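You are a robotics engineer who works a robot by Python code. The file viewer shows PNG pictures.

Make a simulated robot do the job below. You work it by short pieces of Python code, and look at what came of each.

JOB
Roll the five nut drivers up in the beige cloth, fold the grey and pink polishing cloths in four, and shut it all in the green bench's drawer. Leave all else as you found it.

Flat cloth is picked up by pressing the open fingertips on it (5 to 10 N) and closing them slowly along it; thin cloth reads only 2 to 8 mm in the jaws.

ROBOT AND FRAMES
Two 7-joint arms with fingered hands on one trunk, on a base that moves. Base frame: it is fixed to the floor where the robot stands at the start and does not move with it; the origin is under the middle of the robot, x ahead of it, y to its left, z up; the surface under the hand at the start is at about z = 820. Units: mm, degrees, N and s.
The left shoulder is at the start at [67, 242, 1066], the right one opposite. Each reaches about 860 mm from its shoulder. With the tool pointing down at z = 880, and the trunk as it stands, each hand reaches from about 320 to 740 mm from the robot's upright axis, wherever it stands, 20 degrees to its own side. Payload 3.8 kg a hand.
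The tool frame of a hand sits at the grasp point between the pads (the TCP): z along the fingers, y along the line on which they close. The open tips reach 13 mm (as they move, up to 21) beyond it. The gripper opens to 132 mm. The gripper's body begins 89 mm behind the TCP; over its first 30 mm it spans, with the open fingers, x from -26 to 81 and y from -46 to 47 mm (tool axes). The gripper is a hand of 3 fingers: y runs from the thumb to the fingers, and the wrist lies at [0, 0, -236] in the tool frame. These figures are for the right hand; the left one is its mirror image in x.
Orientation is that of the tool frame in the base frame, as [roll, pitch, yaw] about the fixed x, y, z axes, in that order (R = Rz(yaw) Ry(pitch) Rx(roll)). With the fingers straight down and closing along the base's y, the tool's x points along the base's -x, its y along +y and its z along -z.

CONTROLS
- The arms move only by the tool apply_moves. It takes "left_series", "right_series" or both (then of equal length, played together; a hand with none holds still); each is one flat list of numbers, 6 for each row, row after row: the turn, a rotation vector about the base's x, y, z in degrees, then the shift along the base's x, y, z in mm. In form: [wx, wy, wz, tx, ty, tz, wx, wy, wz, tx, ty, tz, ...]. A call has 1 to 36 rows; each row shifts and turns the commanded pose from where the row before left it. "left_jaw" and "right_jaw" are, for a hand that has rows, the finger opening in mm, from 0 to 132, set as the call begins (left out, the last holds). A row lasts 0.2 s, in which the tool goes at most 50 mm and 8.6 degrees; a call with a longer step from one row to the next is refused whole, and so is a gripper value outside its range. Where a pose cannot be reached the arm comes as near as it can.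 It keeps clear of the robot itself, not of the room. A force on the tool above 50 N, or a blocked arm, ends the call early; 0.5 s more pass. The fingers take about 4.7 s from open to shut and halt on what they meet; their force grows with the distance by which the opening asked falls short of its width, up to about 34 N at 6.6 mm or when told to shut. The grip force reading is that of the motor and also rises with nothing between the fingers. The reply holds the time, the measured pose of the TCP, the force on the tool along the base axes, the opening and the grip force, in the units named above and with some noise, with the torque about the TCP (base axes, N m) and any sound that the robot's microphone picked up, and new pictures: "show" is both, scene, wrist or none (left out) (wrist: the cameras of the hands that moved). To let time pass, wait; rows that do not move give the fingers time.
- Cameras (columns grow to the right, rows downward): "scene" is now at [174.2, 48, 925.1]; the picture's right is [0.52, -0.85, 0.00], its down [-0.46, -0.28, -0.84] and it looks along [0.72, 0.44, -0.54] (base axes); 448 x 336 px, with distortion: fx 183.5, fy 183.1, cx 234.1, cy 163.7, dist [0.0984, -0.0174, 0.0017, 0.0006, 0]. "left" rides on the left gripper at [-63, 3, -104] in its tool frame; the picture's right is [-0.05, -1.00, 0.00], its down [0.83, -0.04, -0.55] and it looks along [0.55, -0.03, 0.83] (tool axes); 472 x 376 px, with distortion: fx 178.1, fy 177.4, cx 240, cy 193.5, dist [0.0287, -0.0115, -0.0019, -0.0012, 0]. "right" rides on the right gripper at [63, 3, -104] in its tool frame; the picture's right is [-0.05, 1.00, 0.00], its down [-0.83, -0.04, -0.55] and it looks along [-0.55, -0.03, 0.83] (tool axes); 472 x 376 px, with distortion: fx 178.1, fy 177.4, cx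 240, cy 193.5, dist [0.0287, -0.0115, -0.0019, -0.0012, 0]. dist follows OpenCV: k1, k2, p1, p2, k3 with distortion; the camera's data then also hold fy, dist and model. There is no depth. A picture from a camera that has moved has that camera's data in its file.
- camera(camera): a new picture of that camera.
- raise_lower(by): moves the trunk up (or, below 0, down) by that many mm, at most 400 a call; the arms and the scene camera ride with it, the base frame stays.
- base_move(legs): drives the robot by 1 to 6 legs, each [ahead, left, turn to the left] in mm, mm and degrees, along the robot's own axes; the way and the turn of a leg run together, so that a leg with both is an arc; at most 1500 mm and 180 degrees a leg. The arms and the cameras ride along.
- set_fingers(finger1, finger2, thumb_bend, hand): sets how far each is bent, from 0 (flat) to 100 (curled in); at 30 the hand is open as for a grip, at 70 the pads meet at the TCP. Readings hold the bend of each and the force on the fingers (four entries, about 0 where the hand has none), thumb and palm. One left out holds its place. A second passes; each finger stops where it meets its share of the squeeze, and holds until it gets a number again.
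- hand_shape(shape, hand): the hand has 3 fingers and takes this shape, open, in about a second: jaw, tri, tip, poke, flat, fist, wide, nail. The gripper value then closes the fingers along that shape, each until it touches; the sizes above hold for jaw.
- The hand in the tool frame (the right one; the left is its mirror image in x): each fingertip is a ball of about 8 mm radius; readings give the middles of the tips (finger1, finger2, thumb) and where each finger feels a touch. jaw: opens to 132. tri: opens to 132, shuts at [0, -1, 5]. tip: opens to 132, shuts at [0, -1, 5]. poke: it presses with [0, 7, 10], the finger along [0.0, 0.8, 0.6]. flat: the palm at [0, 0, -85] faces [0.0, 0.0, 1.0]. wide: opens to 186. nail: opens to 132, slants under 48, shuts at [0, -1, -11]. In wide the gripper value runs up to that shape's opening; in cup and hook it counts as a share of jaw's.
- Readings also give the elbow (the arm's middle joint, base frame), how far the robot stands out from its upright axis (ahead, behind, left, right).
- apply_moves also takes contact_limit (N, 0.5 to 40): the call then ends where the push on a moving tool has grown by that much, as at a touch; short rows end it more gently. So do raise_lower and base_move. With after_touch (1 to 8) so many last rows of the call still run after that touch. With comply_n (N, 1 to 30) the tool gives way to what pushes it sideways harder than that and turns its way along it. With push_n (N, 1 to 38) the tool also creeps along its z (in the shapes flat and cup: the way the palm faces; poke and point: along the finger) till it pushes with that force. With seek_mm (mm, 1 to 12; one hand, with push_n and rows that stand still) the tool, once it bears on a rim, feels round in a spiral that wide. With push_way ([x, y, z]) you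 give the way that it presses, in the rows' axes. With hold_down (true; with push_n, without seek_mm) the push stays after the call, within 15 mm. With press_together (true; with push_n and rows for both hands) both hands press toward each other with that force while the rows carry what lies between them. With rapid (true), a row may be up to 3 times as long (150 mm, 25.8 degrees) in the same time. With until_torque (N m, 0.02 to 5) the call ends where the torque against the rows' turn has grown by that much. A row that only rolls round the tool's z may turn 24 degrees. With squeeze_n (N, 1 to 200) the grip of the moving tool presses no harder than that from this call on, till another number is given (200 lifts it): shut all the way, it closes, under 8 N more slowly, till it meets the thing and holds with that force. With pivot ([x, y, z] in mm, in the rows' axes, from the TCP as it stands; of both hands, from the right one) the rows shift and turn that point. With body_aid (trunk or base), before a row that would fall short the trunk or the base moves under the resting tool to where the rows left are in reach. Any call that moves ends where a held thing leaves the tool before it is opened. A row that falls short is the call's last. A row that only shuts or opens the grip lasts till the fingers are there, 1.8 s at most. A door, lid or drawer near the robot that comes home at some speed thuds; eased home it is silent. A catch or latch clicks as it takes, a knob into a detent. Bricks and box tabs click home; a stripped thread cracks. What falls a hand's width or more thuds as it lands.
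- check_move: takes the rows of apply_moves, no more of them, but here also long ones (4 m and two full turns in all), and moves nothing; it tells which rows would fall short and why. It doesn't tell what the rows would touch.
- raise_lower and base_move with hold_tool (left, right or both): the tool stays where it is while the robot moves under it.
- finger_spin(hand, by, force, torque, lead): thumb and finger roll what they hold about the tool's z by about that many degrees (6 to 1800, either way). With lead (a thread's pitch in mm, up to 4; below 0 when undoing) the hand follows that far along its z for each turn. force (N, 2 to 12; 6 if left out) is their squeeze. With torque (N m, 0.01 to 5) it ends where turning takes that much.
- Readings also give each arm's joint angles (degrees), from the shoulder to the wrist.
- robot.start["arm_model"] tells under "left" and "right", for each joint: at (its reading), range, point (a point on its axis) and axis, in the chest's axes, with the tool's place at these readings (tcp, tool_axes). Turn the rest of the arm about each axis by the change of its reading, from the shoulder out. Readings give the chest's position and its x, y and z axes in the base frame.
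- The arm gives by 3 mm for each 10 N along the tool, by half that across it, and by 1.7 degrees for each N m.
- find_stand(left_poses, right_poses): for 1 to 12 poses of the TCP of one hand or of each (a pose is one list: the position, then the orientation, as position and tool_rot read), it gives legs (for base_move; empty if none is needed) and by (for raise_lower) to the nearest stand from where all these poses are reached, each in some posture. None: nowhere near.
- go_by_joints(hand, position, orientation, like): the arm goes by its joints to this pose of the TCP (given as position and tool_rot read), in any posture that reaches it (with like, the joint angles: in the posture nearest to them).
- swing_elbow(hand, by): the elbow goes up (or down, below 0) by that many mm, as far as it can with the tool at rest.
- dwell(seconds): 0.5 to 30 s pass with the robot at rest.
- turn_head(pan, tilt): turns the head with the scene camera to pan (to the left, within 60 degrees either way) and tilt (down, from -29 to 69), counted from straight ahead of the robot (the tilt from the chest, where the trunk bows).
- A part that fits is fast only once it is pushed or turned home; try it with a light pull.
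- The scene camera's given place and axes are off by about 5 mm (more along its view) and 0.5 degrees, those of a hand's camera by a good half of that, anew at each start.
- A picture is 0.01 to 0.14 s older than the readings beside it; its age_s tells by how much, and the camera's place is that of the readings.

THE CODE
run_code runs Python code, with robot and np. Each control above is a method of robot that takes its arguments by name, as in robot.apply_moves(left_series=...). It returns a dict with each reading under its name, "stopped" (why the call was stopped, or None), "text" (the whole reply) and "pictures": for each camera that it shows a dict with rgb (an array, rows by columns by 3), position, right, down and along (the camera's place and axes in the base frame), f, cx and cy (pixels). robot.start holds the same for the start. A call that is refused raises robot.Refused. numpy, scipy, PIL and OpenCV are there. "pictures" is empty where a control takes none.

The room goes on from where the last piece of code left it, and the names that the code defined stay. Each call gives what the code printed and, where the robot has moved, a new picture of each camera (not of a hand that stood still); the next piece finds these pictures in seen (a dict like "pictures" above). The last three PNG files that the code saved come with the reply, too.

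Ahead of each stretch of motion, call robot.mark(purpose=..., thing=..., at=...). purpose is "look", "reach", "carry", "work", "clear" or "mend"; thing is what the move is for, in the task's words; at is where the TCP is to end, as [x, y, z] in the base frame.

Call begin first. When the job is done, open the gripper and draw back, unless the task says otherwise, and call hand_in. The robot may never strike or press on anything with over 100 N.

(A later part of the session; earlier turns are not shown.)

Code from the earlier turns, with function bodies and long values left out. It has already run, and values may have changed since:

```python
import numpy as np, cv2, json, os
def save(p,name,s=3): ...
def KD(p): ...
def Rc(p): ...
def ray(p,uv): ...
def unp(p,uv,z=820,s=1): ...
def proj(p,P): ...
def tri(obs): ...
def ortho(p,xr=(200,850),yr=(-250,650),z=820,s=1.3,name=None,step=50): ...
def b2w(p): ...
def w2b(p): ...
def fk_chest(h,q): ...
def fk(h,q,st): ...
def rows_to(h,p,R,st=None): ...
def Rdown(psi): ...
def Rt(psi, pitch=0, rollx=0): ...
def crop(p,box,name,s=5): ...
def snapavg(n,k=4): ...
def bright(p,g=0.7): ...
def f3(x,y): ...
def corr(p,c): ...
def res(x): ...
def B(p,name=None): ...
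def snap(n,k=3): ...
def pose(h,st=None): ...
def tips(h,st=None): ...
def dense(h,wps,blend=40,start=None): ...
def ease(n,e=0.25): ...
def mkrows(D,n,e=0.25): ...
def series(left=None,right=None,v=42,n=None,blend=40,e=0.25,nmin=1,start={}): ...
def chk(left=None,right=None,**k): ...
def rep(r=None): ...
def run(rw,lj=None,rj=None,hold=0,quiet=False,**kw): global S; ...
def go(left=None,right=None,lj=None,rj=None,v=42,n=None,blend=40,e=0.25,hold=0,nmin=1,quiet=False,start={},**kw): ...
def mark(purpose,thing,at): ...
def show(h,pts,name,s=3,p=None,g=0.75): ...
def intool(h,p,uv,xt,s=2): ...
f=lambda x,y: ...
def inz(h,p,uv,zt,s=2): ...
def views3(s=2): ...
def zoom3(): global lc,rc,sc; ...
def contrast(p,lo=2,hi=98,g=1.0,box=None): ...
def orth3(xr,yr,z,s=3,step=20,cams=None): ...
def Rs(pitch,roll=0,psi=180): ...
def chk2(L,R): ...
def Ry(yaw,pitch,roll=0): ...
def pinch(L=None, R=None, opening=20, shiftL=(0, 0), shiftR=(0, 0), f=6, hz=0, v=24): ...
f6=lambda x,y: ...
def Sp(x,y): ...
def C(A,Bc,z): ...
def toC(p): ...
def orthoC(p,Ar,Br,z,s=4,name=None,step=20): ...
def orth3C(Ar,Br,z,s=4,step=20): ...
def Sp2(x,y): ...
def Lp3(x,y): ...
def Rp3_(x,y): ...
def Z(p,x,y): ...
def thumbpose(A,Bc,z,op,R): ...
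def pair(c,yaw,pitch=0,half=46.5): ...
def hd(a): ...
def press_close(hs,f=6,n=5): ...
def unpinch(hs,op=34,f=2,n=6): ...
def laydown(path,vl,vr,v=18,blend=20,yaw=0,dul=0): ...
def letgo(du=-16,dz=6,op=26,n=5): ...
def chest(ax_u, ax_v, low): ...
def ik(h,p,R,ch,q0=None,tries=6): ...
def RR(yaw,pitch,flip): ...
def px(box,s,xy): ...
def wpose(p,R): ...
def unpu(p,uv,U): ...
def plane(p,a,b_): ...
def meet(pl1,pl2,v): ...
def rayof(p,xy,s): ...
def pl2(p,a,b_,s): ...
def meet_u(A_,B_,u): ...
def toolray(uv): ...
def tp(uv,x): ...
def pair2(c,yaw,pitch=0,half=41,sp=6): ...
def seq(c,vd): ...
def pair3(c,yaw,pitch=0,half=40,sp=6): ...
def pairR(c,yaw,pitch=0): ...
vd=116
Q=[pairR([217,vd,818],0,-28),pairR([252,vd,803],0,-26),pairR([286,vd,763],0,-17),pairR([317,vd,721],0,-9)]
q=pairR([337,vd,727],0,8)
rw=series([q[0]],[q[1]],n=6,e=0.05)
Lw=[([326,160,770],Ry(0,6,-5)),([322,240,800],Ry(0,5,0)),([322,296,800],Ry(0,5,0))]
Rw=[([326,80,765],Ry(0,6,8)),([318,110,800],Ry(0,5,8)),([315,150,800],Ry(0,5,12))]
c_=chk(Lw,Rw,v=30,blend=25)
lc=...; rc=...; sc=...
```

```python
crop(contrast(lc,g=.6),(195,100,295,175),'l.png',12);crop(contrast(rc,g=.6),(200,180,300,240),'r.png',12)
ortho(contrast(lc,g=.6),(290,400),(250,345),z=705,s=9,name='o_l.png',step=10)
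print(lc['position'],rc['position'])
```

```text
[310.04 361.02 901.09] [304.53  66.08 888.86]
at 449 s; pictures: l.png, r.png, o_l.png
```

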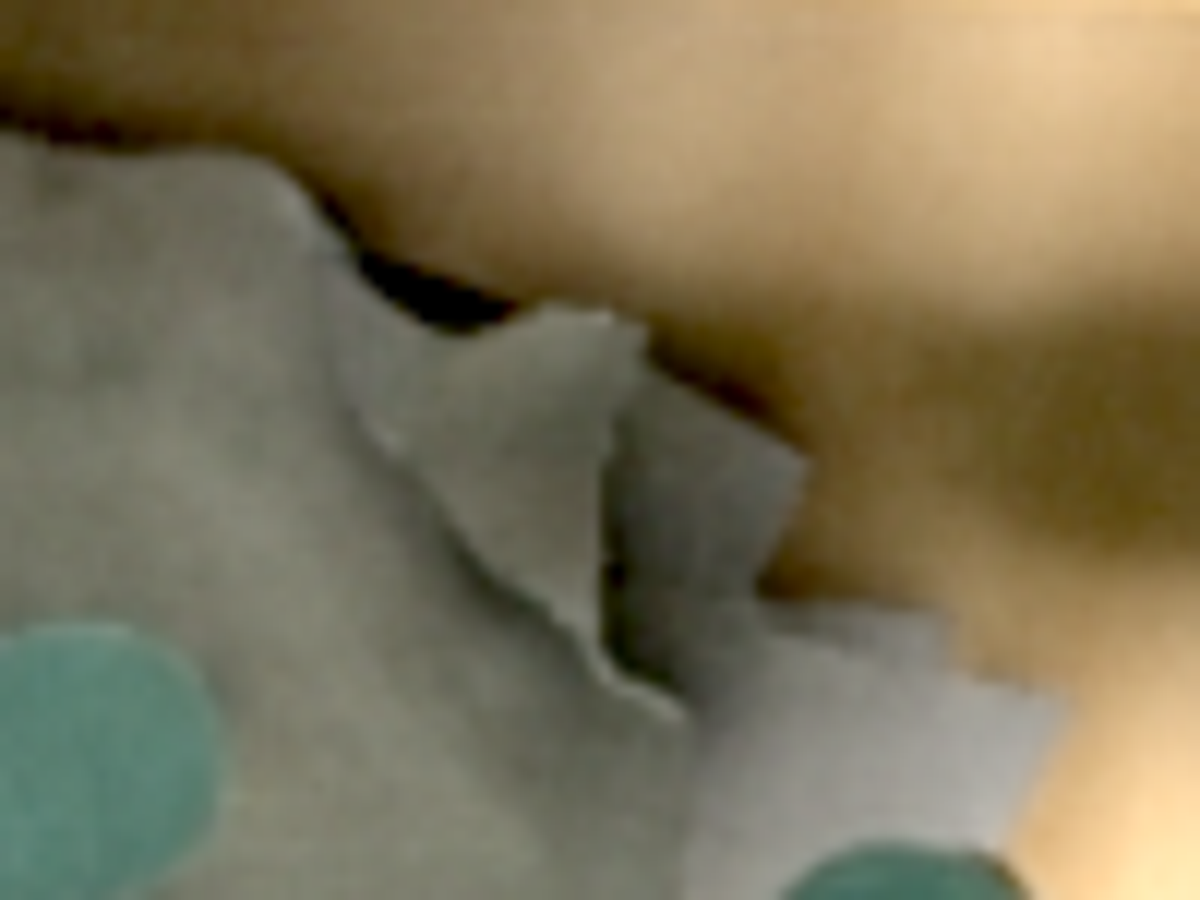

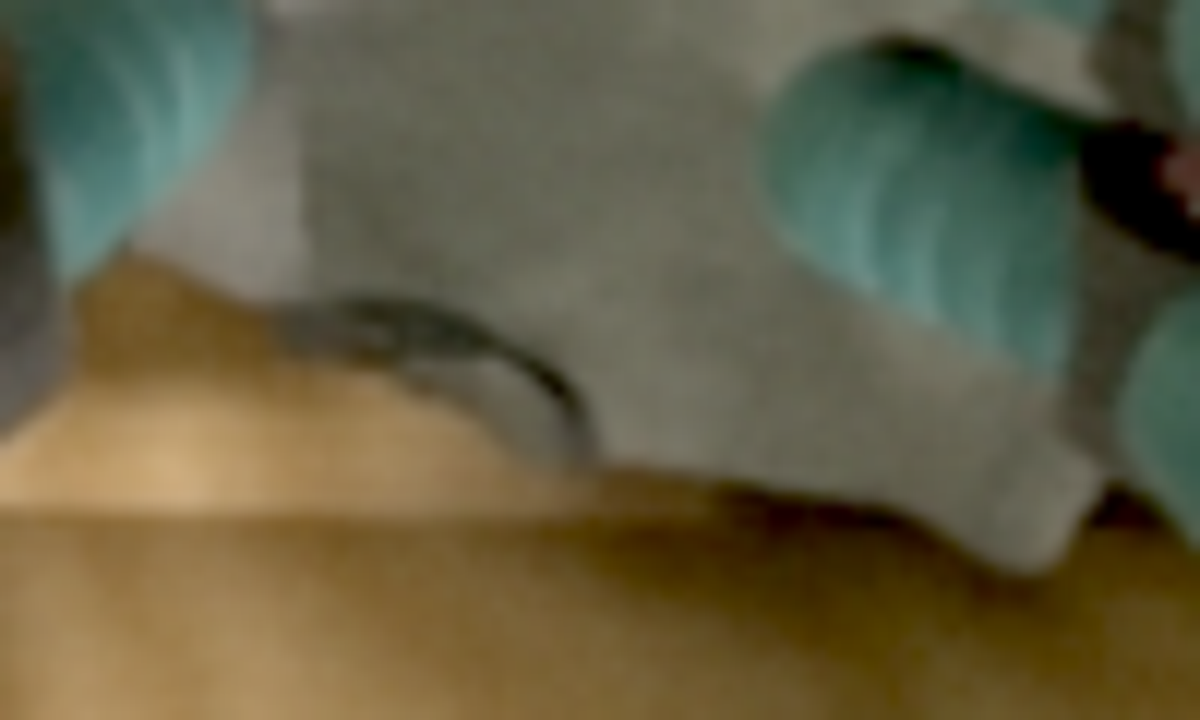

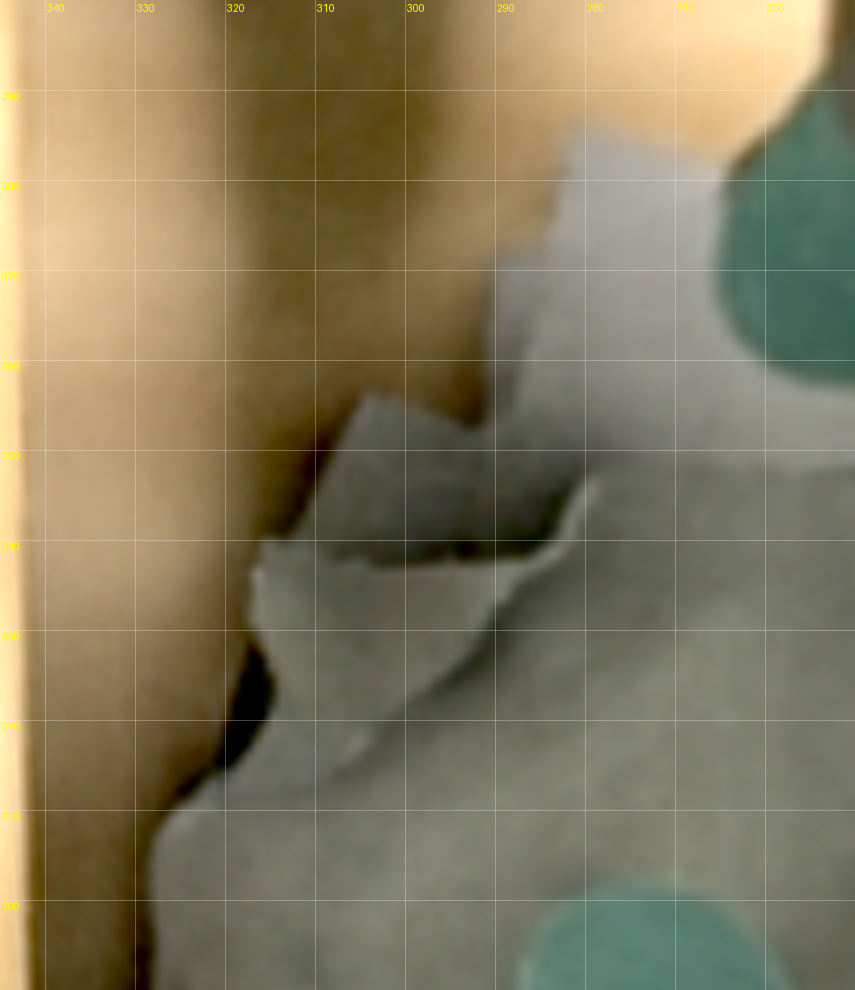

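```python
bl=(195,100);br=(200,180)
def epi(xyl):
    out=[]
    for z in (700,706,712,718,724):
        P=unp(lc,px(bl,12,xyl),z)[0]; uv=proj(rc,P[None])[0]; out.append((z,P[:2].round(0).tolist(),((uv+.5-br)*12).round(0).tolist()))
    return out
for xy in ((400,450),(500,570),(590,640),(685,712),(640,325),(810,460),(270,165),(1070,700)):
    print(xy,epi(xy))
```

```text
(400, 450) [(700, [319.0, 303.0], [580.0, 378.0]), (706, [318.0, 305.0], [580.0, 419.0]), (712, [318.0, 306.0], [580.0, 461.0]), (718, [318.0, 308.0], [580.0, 504.0]), (724, [318.0, 310.0], [580.0, 548.0])]
(500, 570) [(700, [328.0, 292.0], [507.0, 325.0]), (706, [328.0, 294.0], [509.0, 369.0]), (712, [327.0, 296.0], [510.0, 413.0]), (718, [327.0, 298.0], [512.0, 458.0]), (724, [326.0, 300.0], [513.0, 504.0])]
(590, 640) [(700, [338.0, 285.0], [437.0, 291.0]), (706, [337.0, 287.0], [440.0, 336.0]), (712, [336.0, 289.0], [443.0, 381.0]), (718, [335.0, 292.0], [446.0, 428.0]), (724, [334.0, 294.0], [450.0, 475.0])]
(685, 712) [(700, [348.0, 278.0], [358.0, 253.0]), (706, [347.0, 280.0], [363.0, 299.0]), (712, [346.0, 282.0], [367.0, 346.0]), (718, [344.0, 285.0], [372.0, 394.0]), (724, [343.0, 287.0], [377.0, 443.0])]
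(640, 325) [(700, [340.0, 315.0], [434.0, 424.0]), (706, [339.0, 316.0], [437.0, 463.0]), (712, [338.0, 318.0], [440.0, 503.0]), (718, [338.0, 319.0], [443.0, 544.0]), (724, [337.0, 320.0], [446.0, 586.0])]
(810, 460) [(700, [357.0, 303.0], [308.0, 371.0]), (706, [356.0, 305.0], [314.0, 412.0]), (712, [355.0, 307.0], [319.0, 454.0]), (718, [353.0, 308.0], [325.0, 496.0]), (724, [352.0, 310.0], [331.0, 540.0])]
(270, 165) [(700, [307.0, 327.0], [661.0, 480.0]), (706, [307.0, 328.0], [659.0, 518.0]), (712, [307.0, 329.0], [658.0, 556.0]), (718, [307.0, 330.0], [656.0, 595.0]), (724, [307.0, 331.0], [654.0, 635.0])]
(1070, 700) [(700, [388.0, 279.0], [69.0, 255.0]), (706, [385.0, 282.0], [80.0, 301.0]), (712, [383.0, 284.0], [91.0, 347.0]), (718, [381.0, 287.0], [102.0, 394.0]), (724, [378.0, 289.0], [113.0, 442.0])]
at 449 s; pictures: none, as the robot has not moved
```

```python
RT=Ry(28,-2,0)
Lw=[([326,299,760],Ry(22,0,0)),([328,300,716],RT)]
c_=chk(Lw,None,v=20,blend=15);print(c_)
if c_.startswith('every'):
    mark('mend','grey polishing cloth, pinch its top corner',[328,300,710])
    go(left=Lw,lj=22,v=20,blend=15)
    run({'left':np.zeros((6,6))},push_n=3)
    lc=snap('left',6);rc=snap('right',6)
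    crop(contrast(lc,g=.6),(130,90,370,300),'l.png',5);crop(contrast(rc,g=.6),(170,150,330,290),'r.png',7)
```

```text
every row is in reach
t 451.7 stopped: None {}
  left [328.2 299.6 716. ] z [-0.03 -0.02 -1.  ] y [-0.88 -0.47  0.04] F [ 0.3 -0.4  0.3] open 21.4 grip 0.0 ff [0.0, 0.0, 0.1, 0.1, 0.0, 0.1] tipz [712.2 712.  711. ] q [64, 30, -83, 98, -118, 76, 111]
  right [314.8 149.9 799.3] z [ 0.09  0.21 -0.97] y [-1.    0.   -0.09] F [-0.2  0.4 -0.2] open 30.9 grip 0.0 ff [0.0, 0.0, 0.0, 0.0, 0.0, 0.1] tipz [790.2 794.9 797.5] q [49, 52, -62, 125, 57, -78, -102]
t 453.5 stopped: None {}
  left [328.4 299.1 710.1] z [-0.03 -0.02 -1.  ] y [-0.88 -0.47  0.04] F [-0.1 -0.4  0.8] open 21.4 grip 0.0 ff [0.1, 0.0, 0.1, 0.0, 0.0, 0.0] tipz [706.3 706.1 705.1] q [63, 30, -83, 97, -118, 75, 111]
  right [314.6 149.9 799.2] z [ 0.08  0.21 -0.97] y [-1.    0.   -0.09] F [-0.2  0.4 -0.2] open 30.9 grip 0.0 ff [0.0, 0.1, 0.0, 0.0, 0.0, 0.1] tipz [790.2 794.8 797.4] q [49, 52, -62, 125, 57, -78, -102]
at 454 s; pictures: scene, left, l.png, r.png
```

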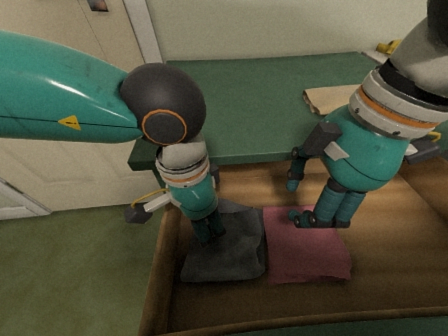

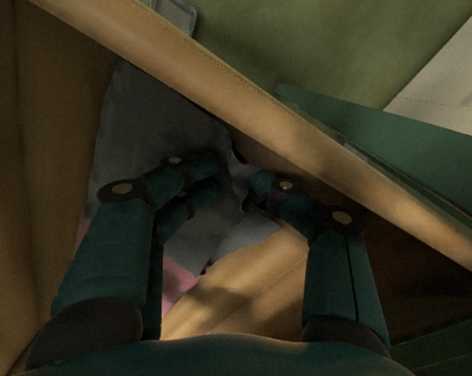

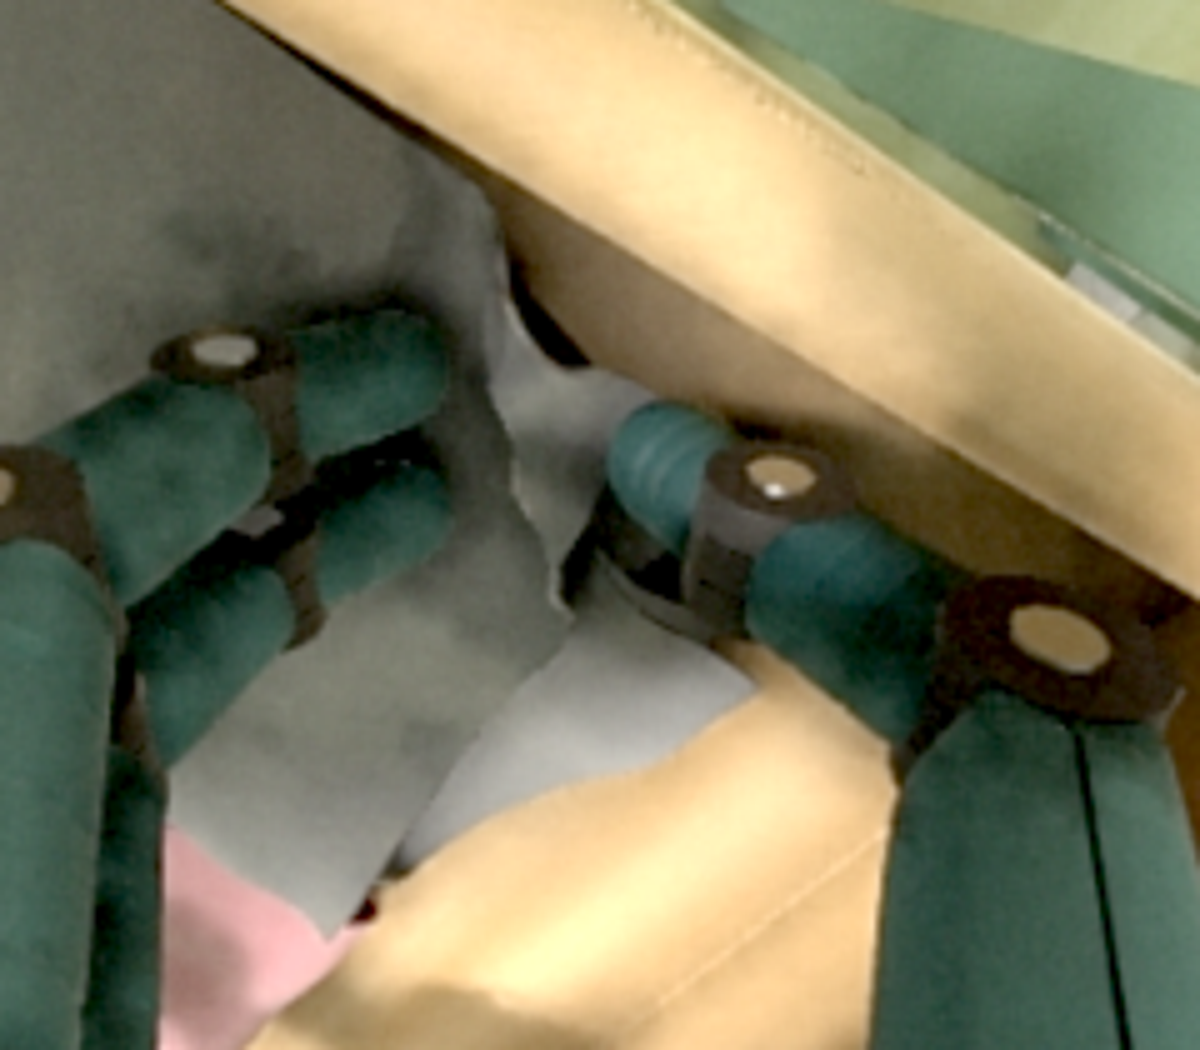

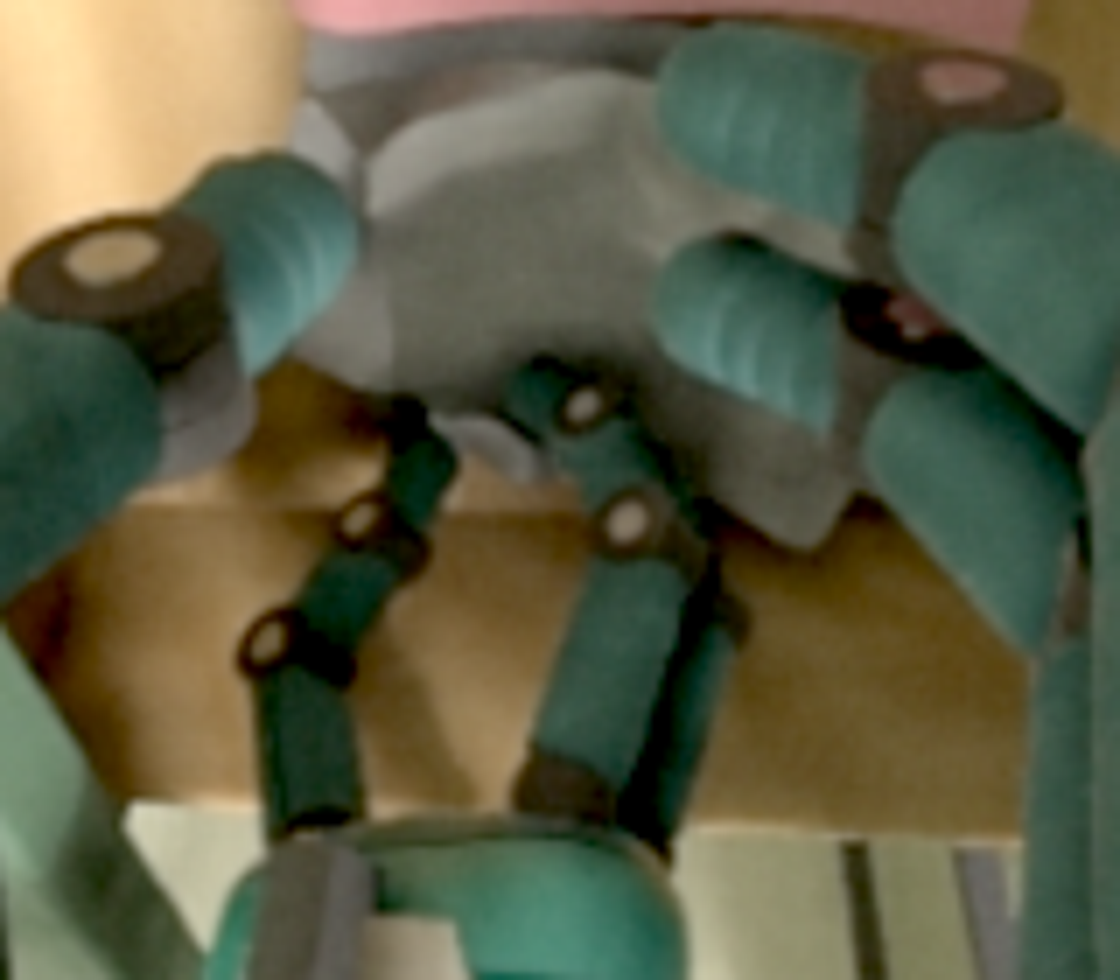

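```python
run({'left':np.zeros((6,6))},lj=0,squeeze_n=12)
p,R=pose('left'); print(((tips('left')-p)@R).round(1).tolist())
lc=snap('left',6);rc=snap('right',6)
crop(contrast(lc,g=.6),(130,90,370,300),'l.png',5);crop(contrast(rc,g=.6),(170,150,330,290),'r.png',7)
```

```text
t 456.3 stopped: None {}
  left [328.4 299.  710.3] z [-0.03 -0.02 -1.  ] y [-0.88 -0.47  0.04] F [ 0.4 -0.5  1.4] open 0.0 grip 12.2 ff [0.1, 0.0, 0.0, 0.1, 0.0, 0.0] tipz [704.5 704.9 706.3] q [63, 30, -83, 97, -118, 75, 111]
  right [314.6 149.9 799.2] z [ 0.08  0.21 -0.97] y [-1.    0.   -0.09] F [-0.1  0.3 -0.3] open 30.9 grip 0.1 ff [0.1, 0.0, 0.0, 0.0, 0.0, 0.1] tipz [790.2 794.8 797.4] q [49, 52, -62, 125, 57, -78, -102]
[[-11.8, 4.1, 6.0], [12.4, 0.9, 5.4], [0.7, -5.0, 3.8]]
at 456 s; pictures: scene, left, l.png, r.png
```

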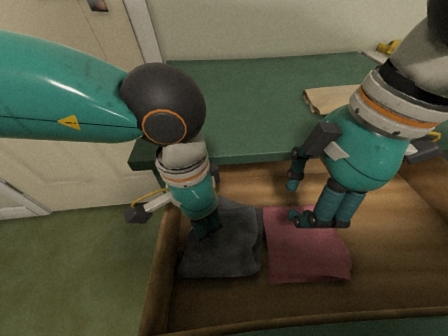

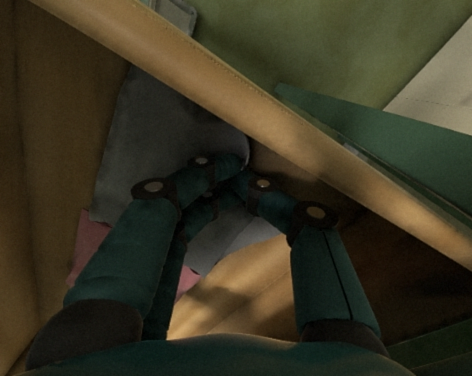

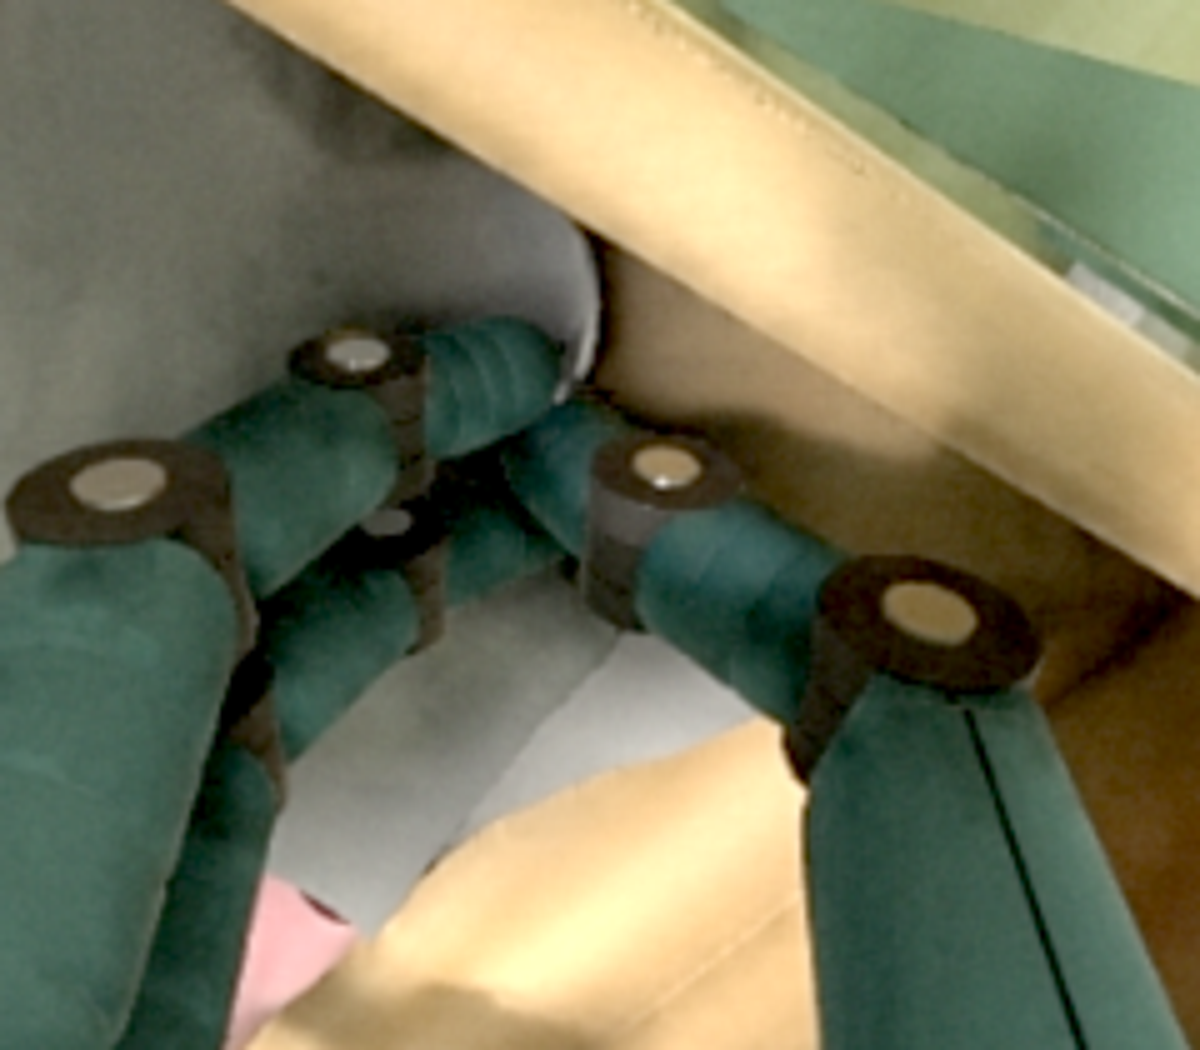

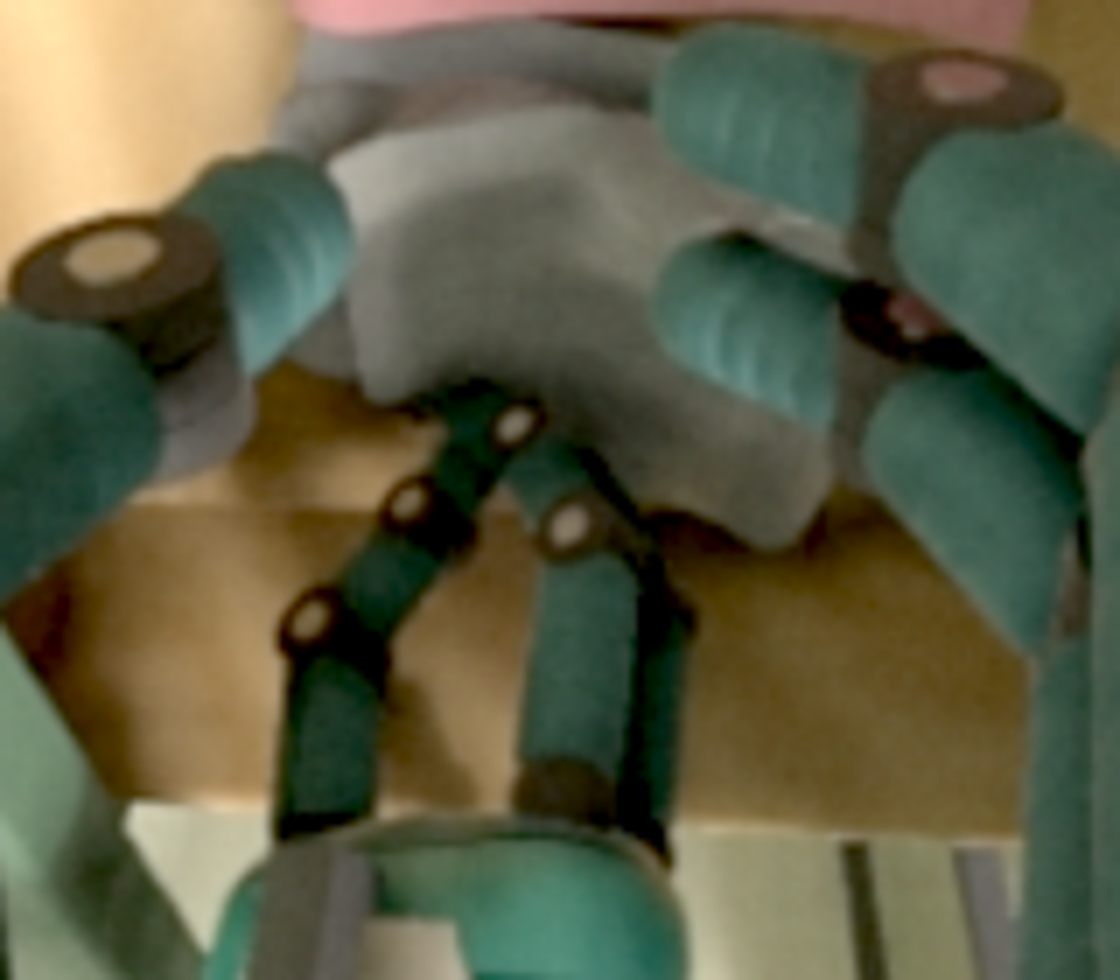

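```python
Lw=[([324,298,735],RT),([310,290,810],Ry(15,0,0))]
mark('mend','grey polishing cloth, lift it by the corner to unfold it',[310,290,810])
go(left=Lw,v=14,blend=15)
p,R=pose('left'); print(((tips('left')-p)@R).round(1).tolist())
lc=snap('left',4);rc=snap('right',4);sc=snap('scene',4)
crop(contrast(lc,g=.6),(100,50,400,320),'l.png',4);crop(contrast(rc,g=.6),(130,110,370,340),'r.png',5);crop(bright(sc,.55),(130,130,380,320),'s.png',5)
```

```text
t 458.6 stopped: None {}
  left [309.1 290.  809.9] z [-0.  0. -1.] y [-0.96 -0.27  0.  ] F [-0.3 -0.1  0.6] open 0.0 grip 12.4 ff [0.0, 0.0, 0.0, 0.1, 0.0, 0.0] tipz [804.2 805.5 806. ] q [72, 33, -79, 112, -112, 85, 109]
  right [314.6 150.  800.3] z [ 0.08  0.21 -0.97] y [-1.    0.   -0.09] F [-0.2  0.4 -0.3] open 30.9 grip 0.0 ff [0.1, 0.0, 0.0, 0.1, 0.1, 0.0] tipz [791.3 795.9 798.5] q [49, 52, -62, 125, 57, -78, -102]
[[-12.3, 2.5, 5.7], [12.0, -1.0, 4.4], [-0.9, -4.2, 3.9]]
at 459 s; pictures: scene, left, l.png, r.png, s.png
```

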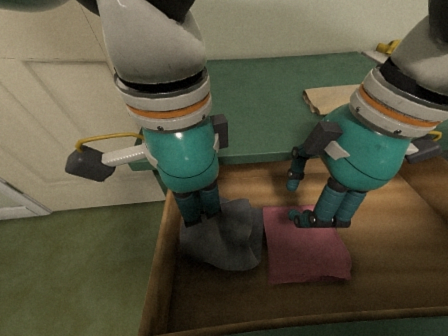

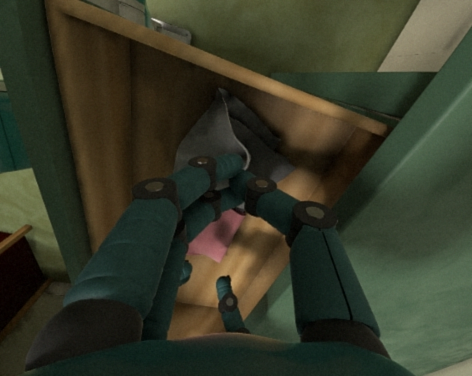

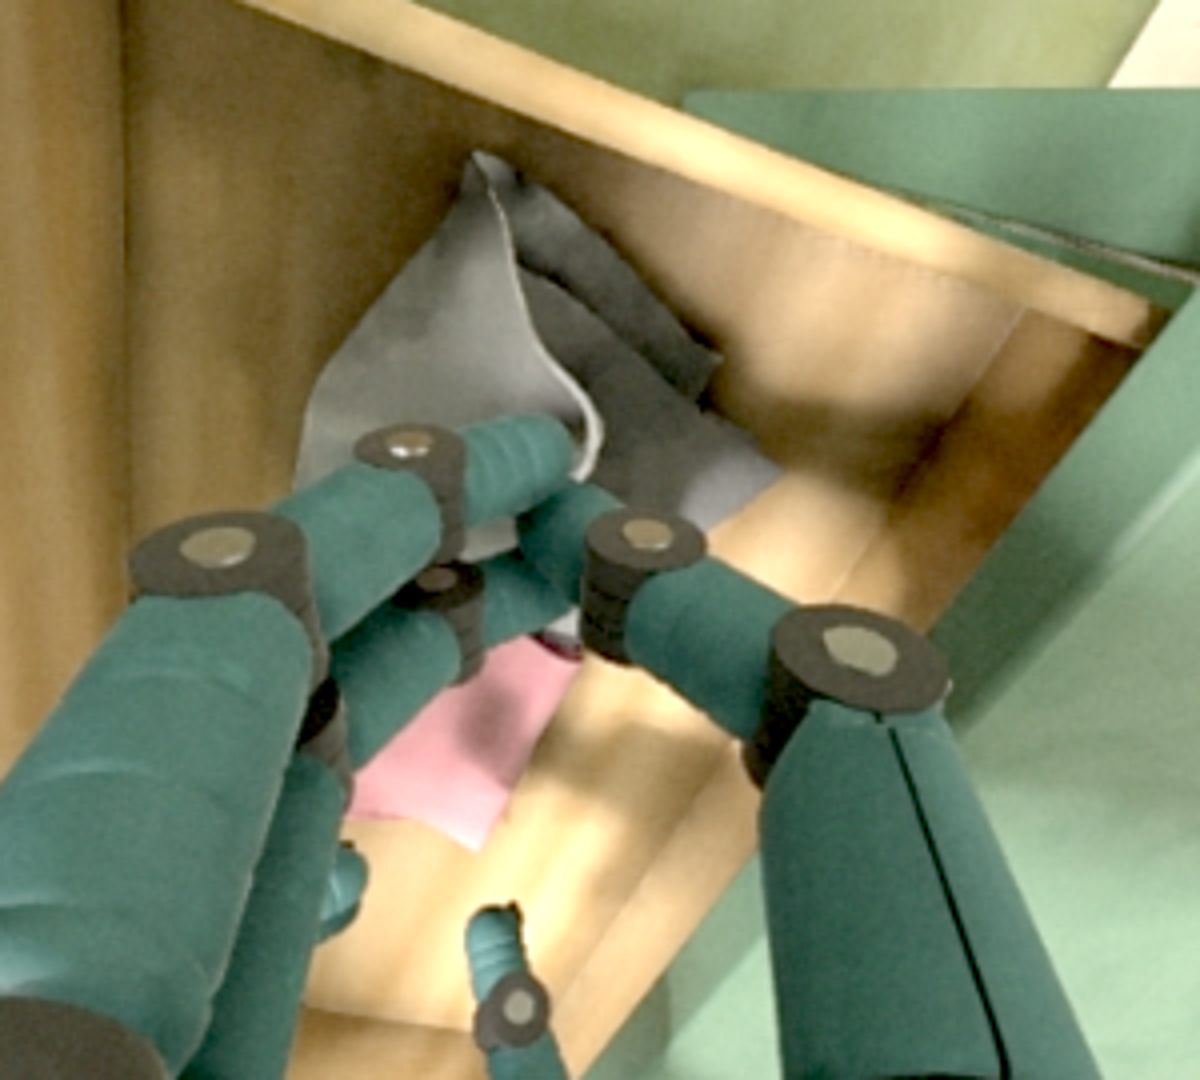

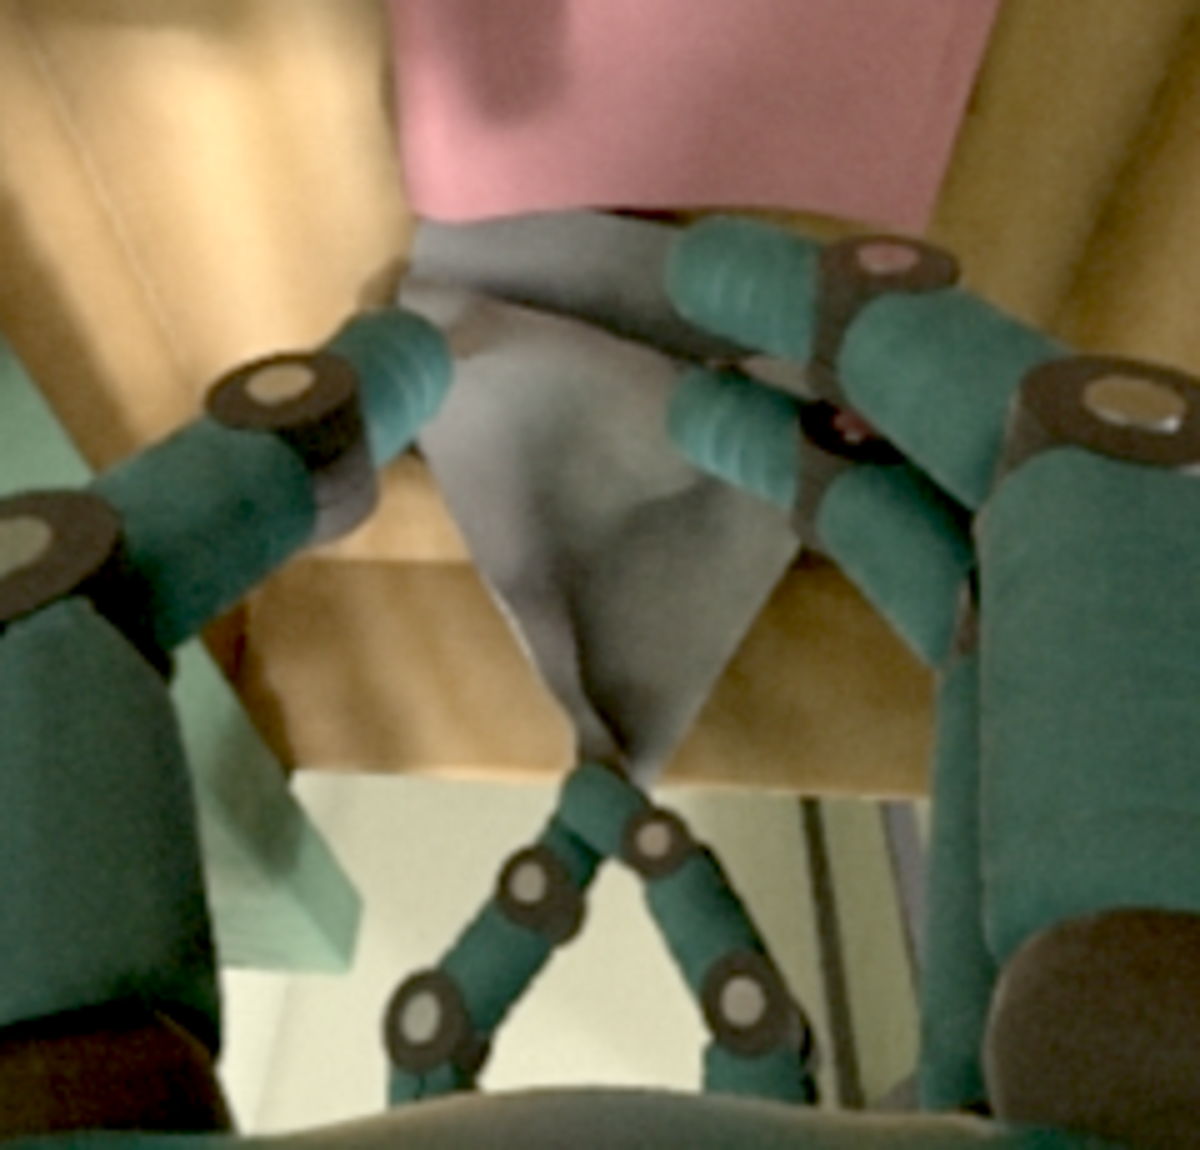

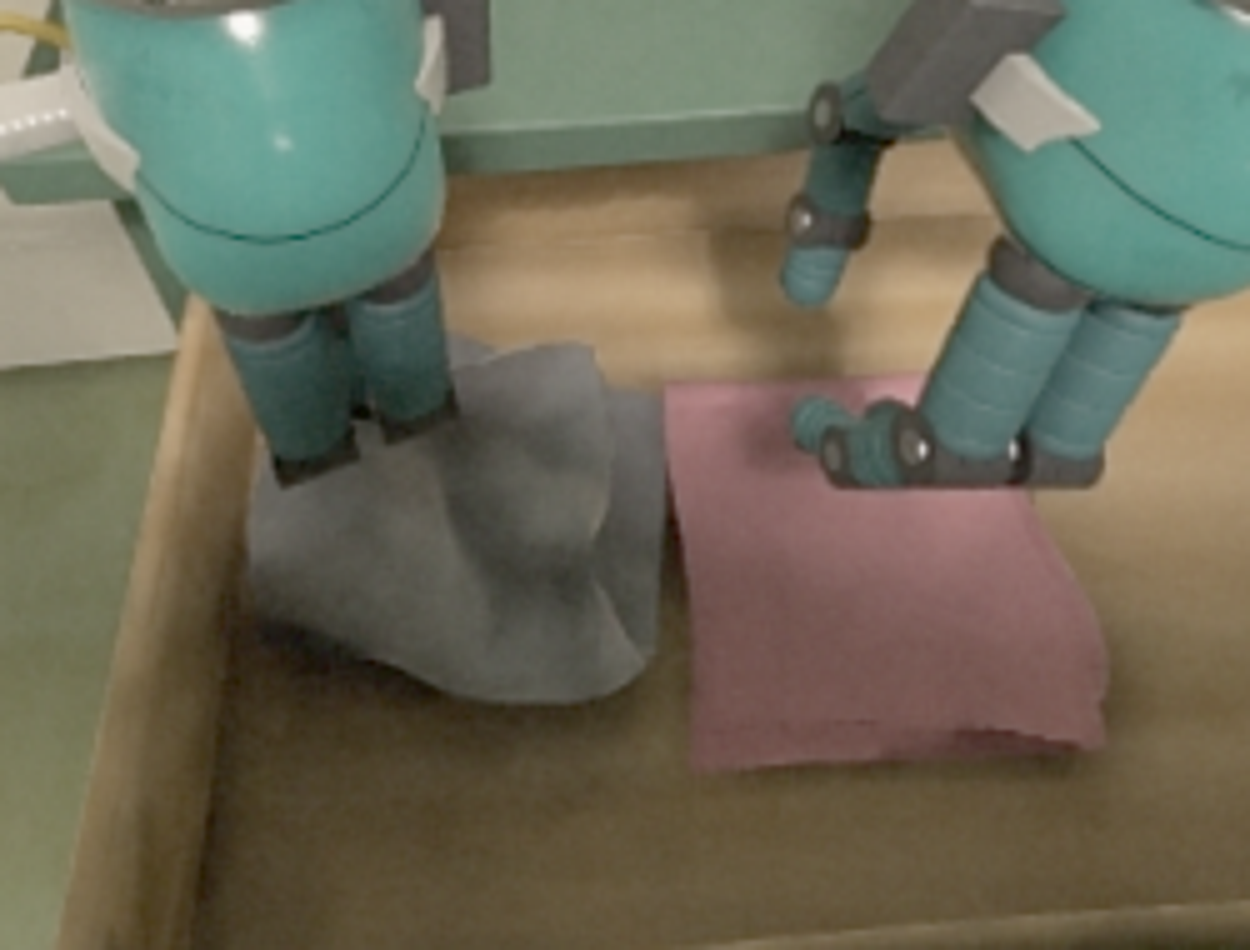

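```python
Lw=[([322,290,900],Ry(8,4,-8)),([345,292,1040],Ry(0,14,-22)),([372,296,1120],Ry(0,20,-32)),([465,300,1165],Ry(0,22,-36))]
Rw=[([325,110,860],Ry(0,6,16)),([400,70,935],Ry(0,8,35)),([450,90,965],Ry(0,10,55))]
c_=chk(Lw,Rw,v=22,blend=40);print(c_,len(series(Lw,Rw,v=22,blend=40)['left']))
```

```text
every row is in reach 24
at 459 s; pictures: scene
```

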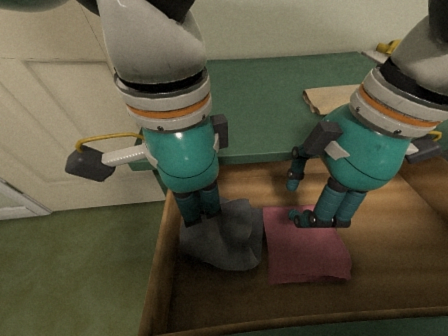

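```python
mark('mend','grey polishing cloth, let it hang open over the bench',[465,300,1165])
go(left=Lw,right=Rw,rj=45,v=22,blend=40)
p,R=pose('left'); print(((tips('left')-p)@R).round(1).tolist())
lc=snap('left',4);rc=snap('right',4);sc=snap('scene',4)
save(bright(lc,.7),'l.png',2);save(bright(rc,.7),'r.png',3);save(bright(sc,.55),'s.png',3)
```

```text
t 464.0 stopped: None {}
  left [ 464.5  300.2 1165.3] z [ 0.3  -0.59 -0.75] y [-0.93  0.   -0.38] F [-0.1  0.2  0.5] open 0.0 grip 12.6 ff [0.0, 0.0, 0.1, 0.1, 0.2, 0.1] tipz [1153.4 1168.4 1163.3] q [84, 58, -44, 108, -85, 72, 62]
  right [449.9  90.5 965.2] z [ 0.1   0.82 -0.57] y [-0.98 -0.   -0.18] F [-0.8  0.2 -0.3] open 45.8 grip 0.0 ff [0.0, 0.1, 0.0, 0.1, 0.0, 0.1] tipz [947.9 967.4 968.6] q [41, 64, -32, 99, 117, -61, -162]
[[-12.3, 2.5, 5.7], [11.7, 0.2, 4.2], [-0.5, -1.8, 3.2]]
at 467 s; pictures: scene, right, left, l.png, r.png, s.png
```

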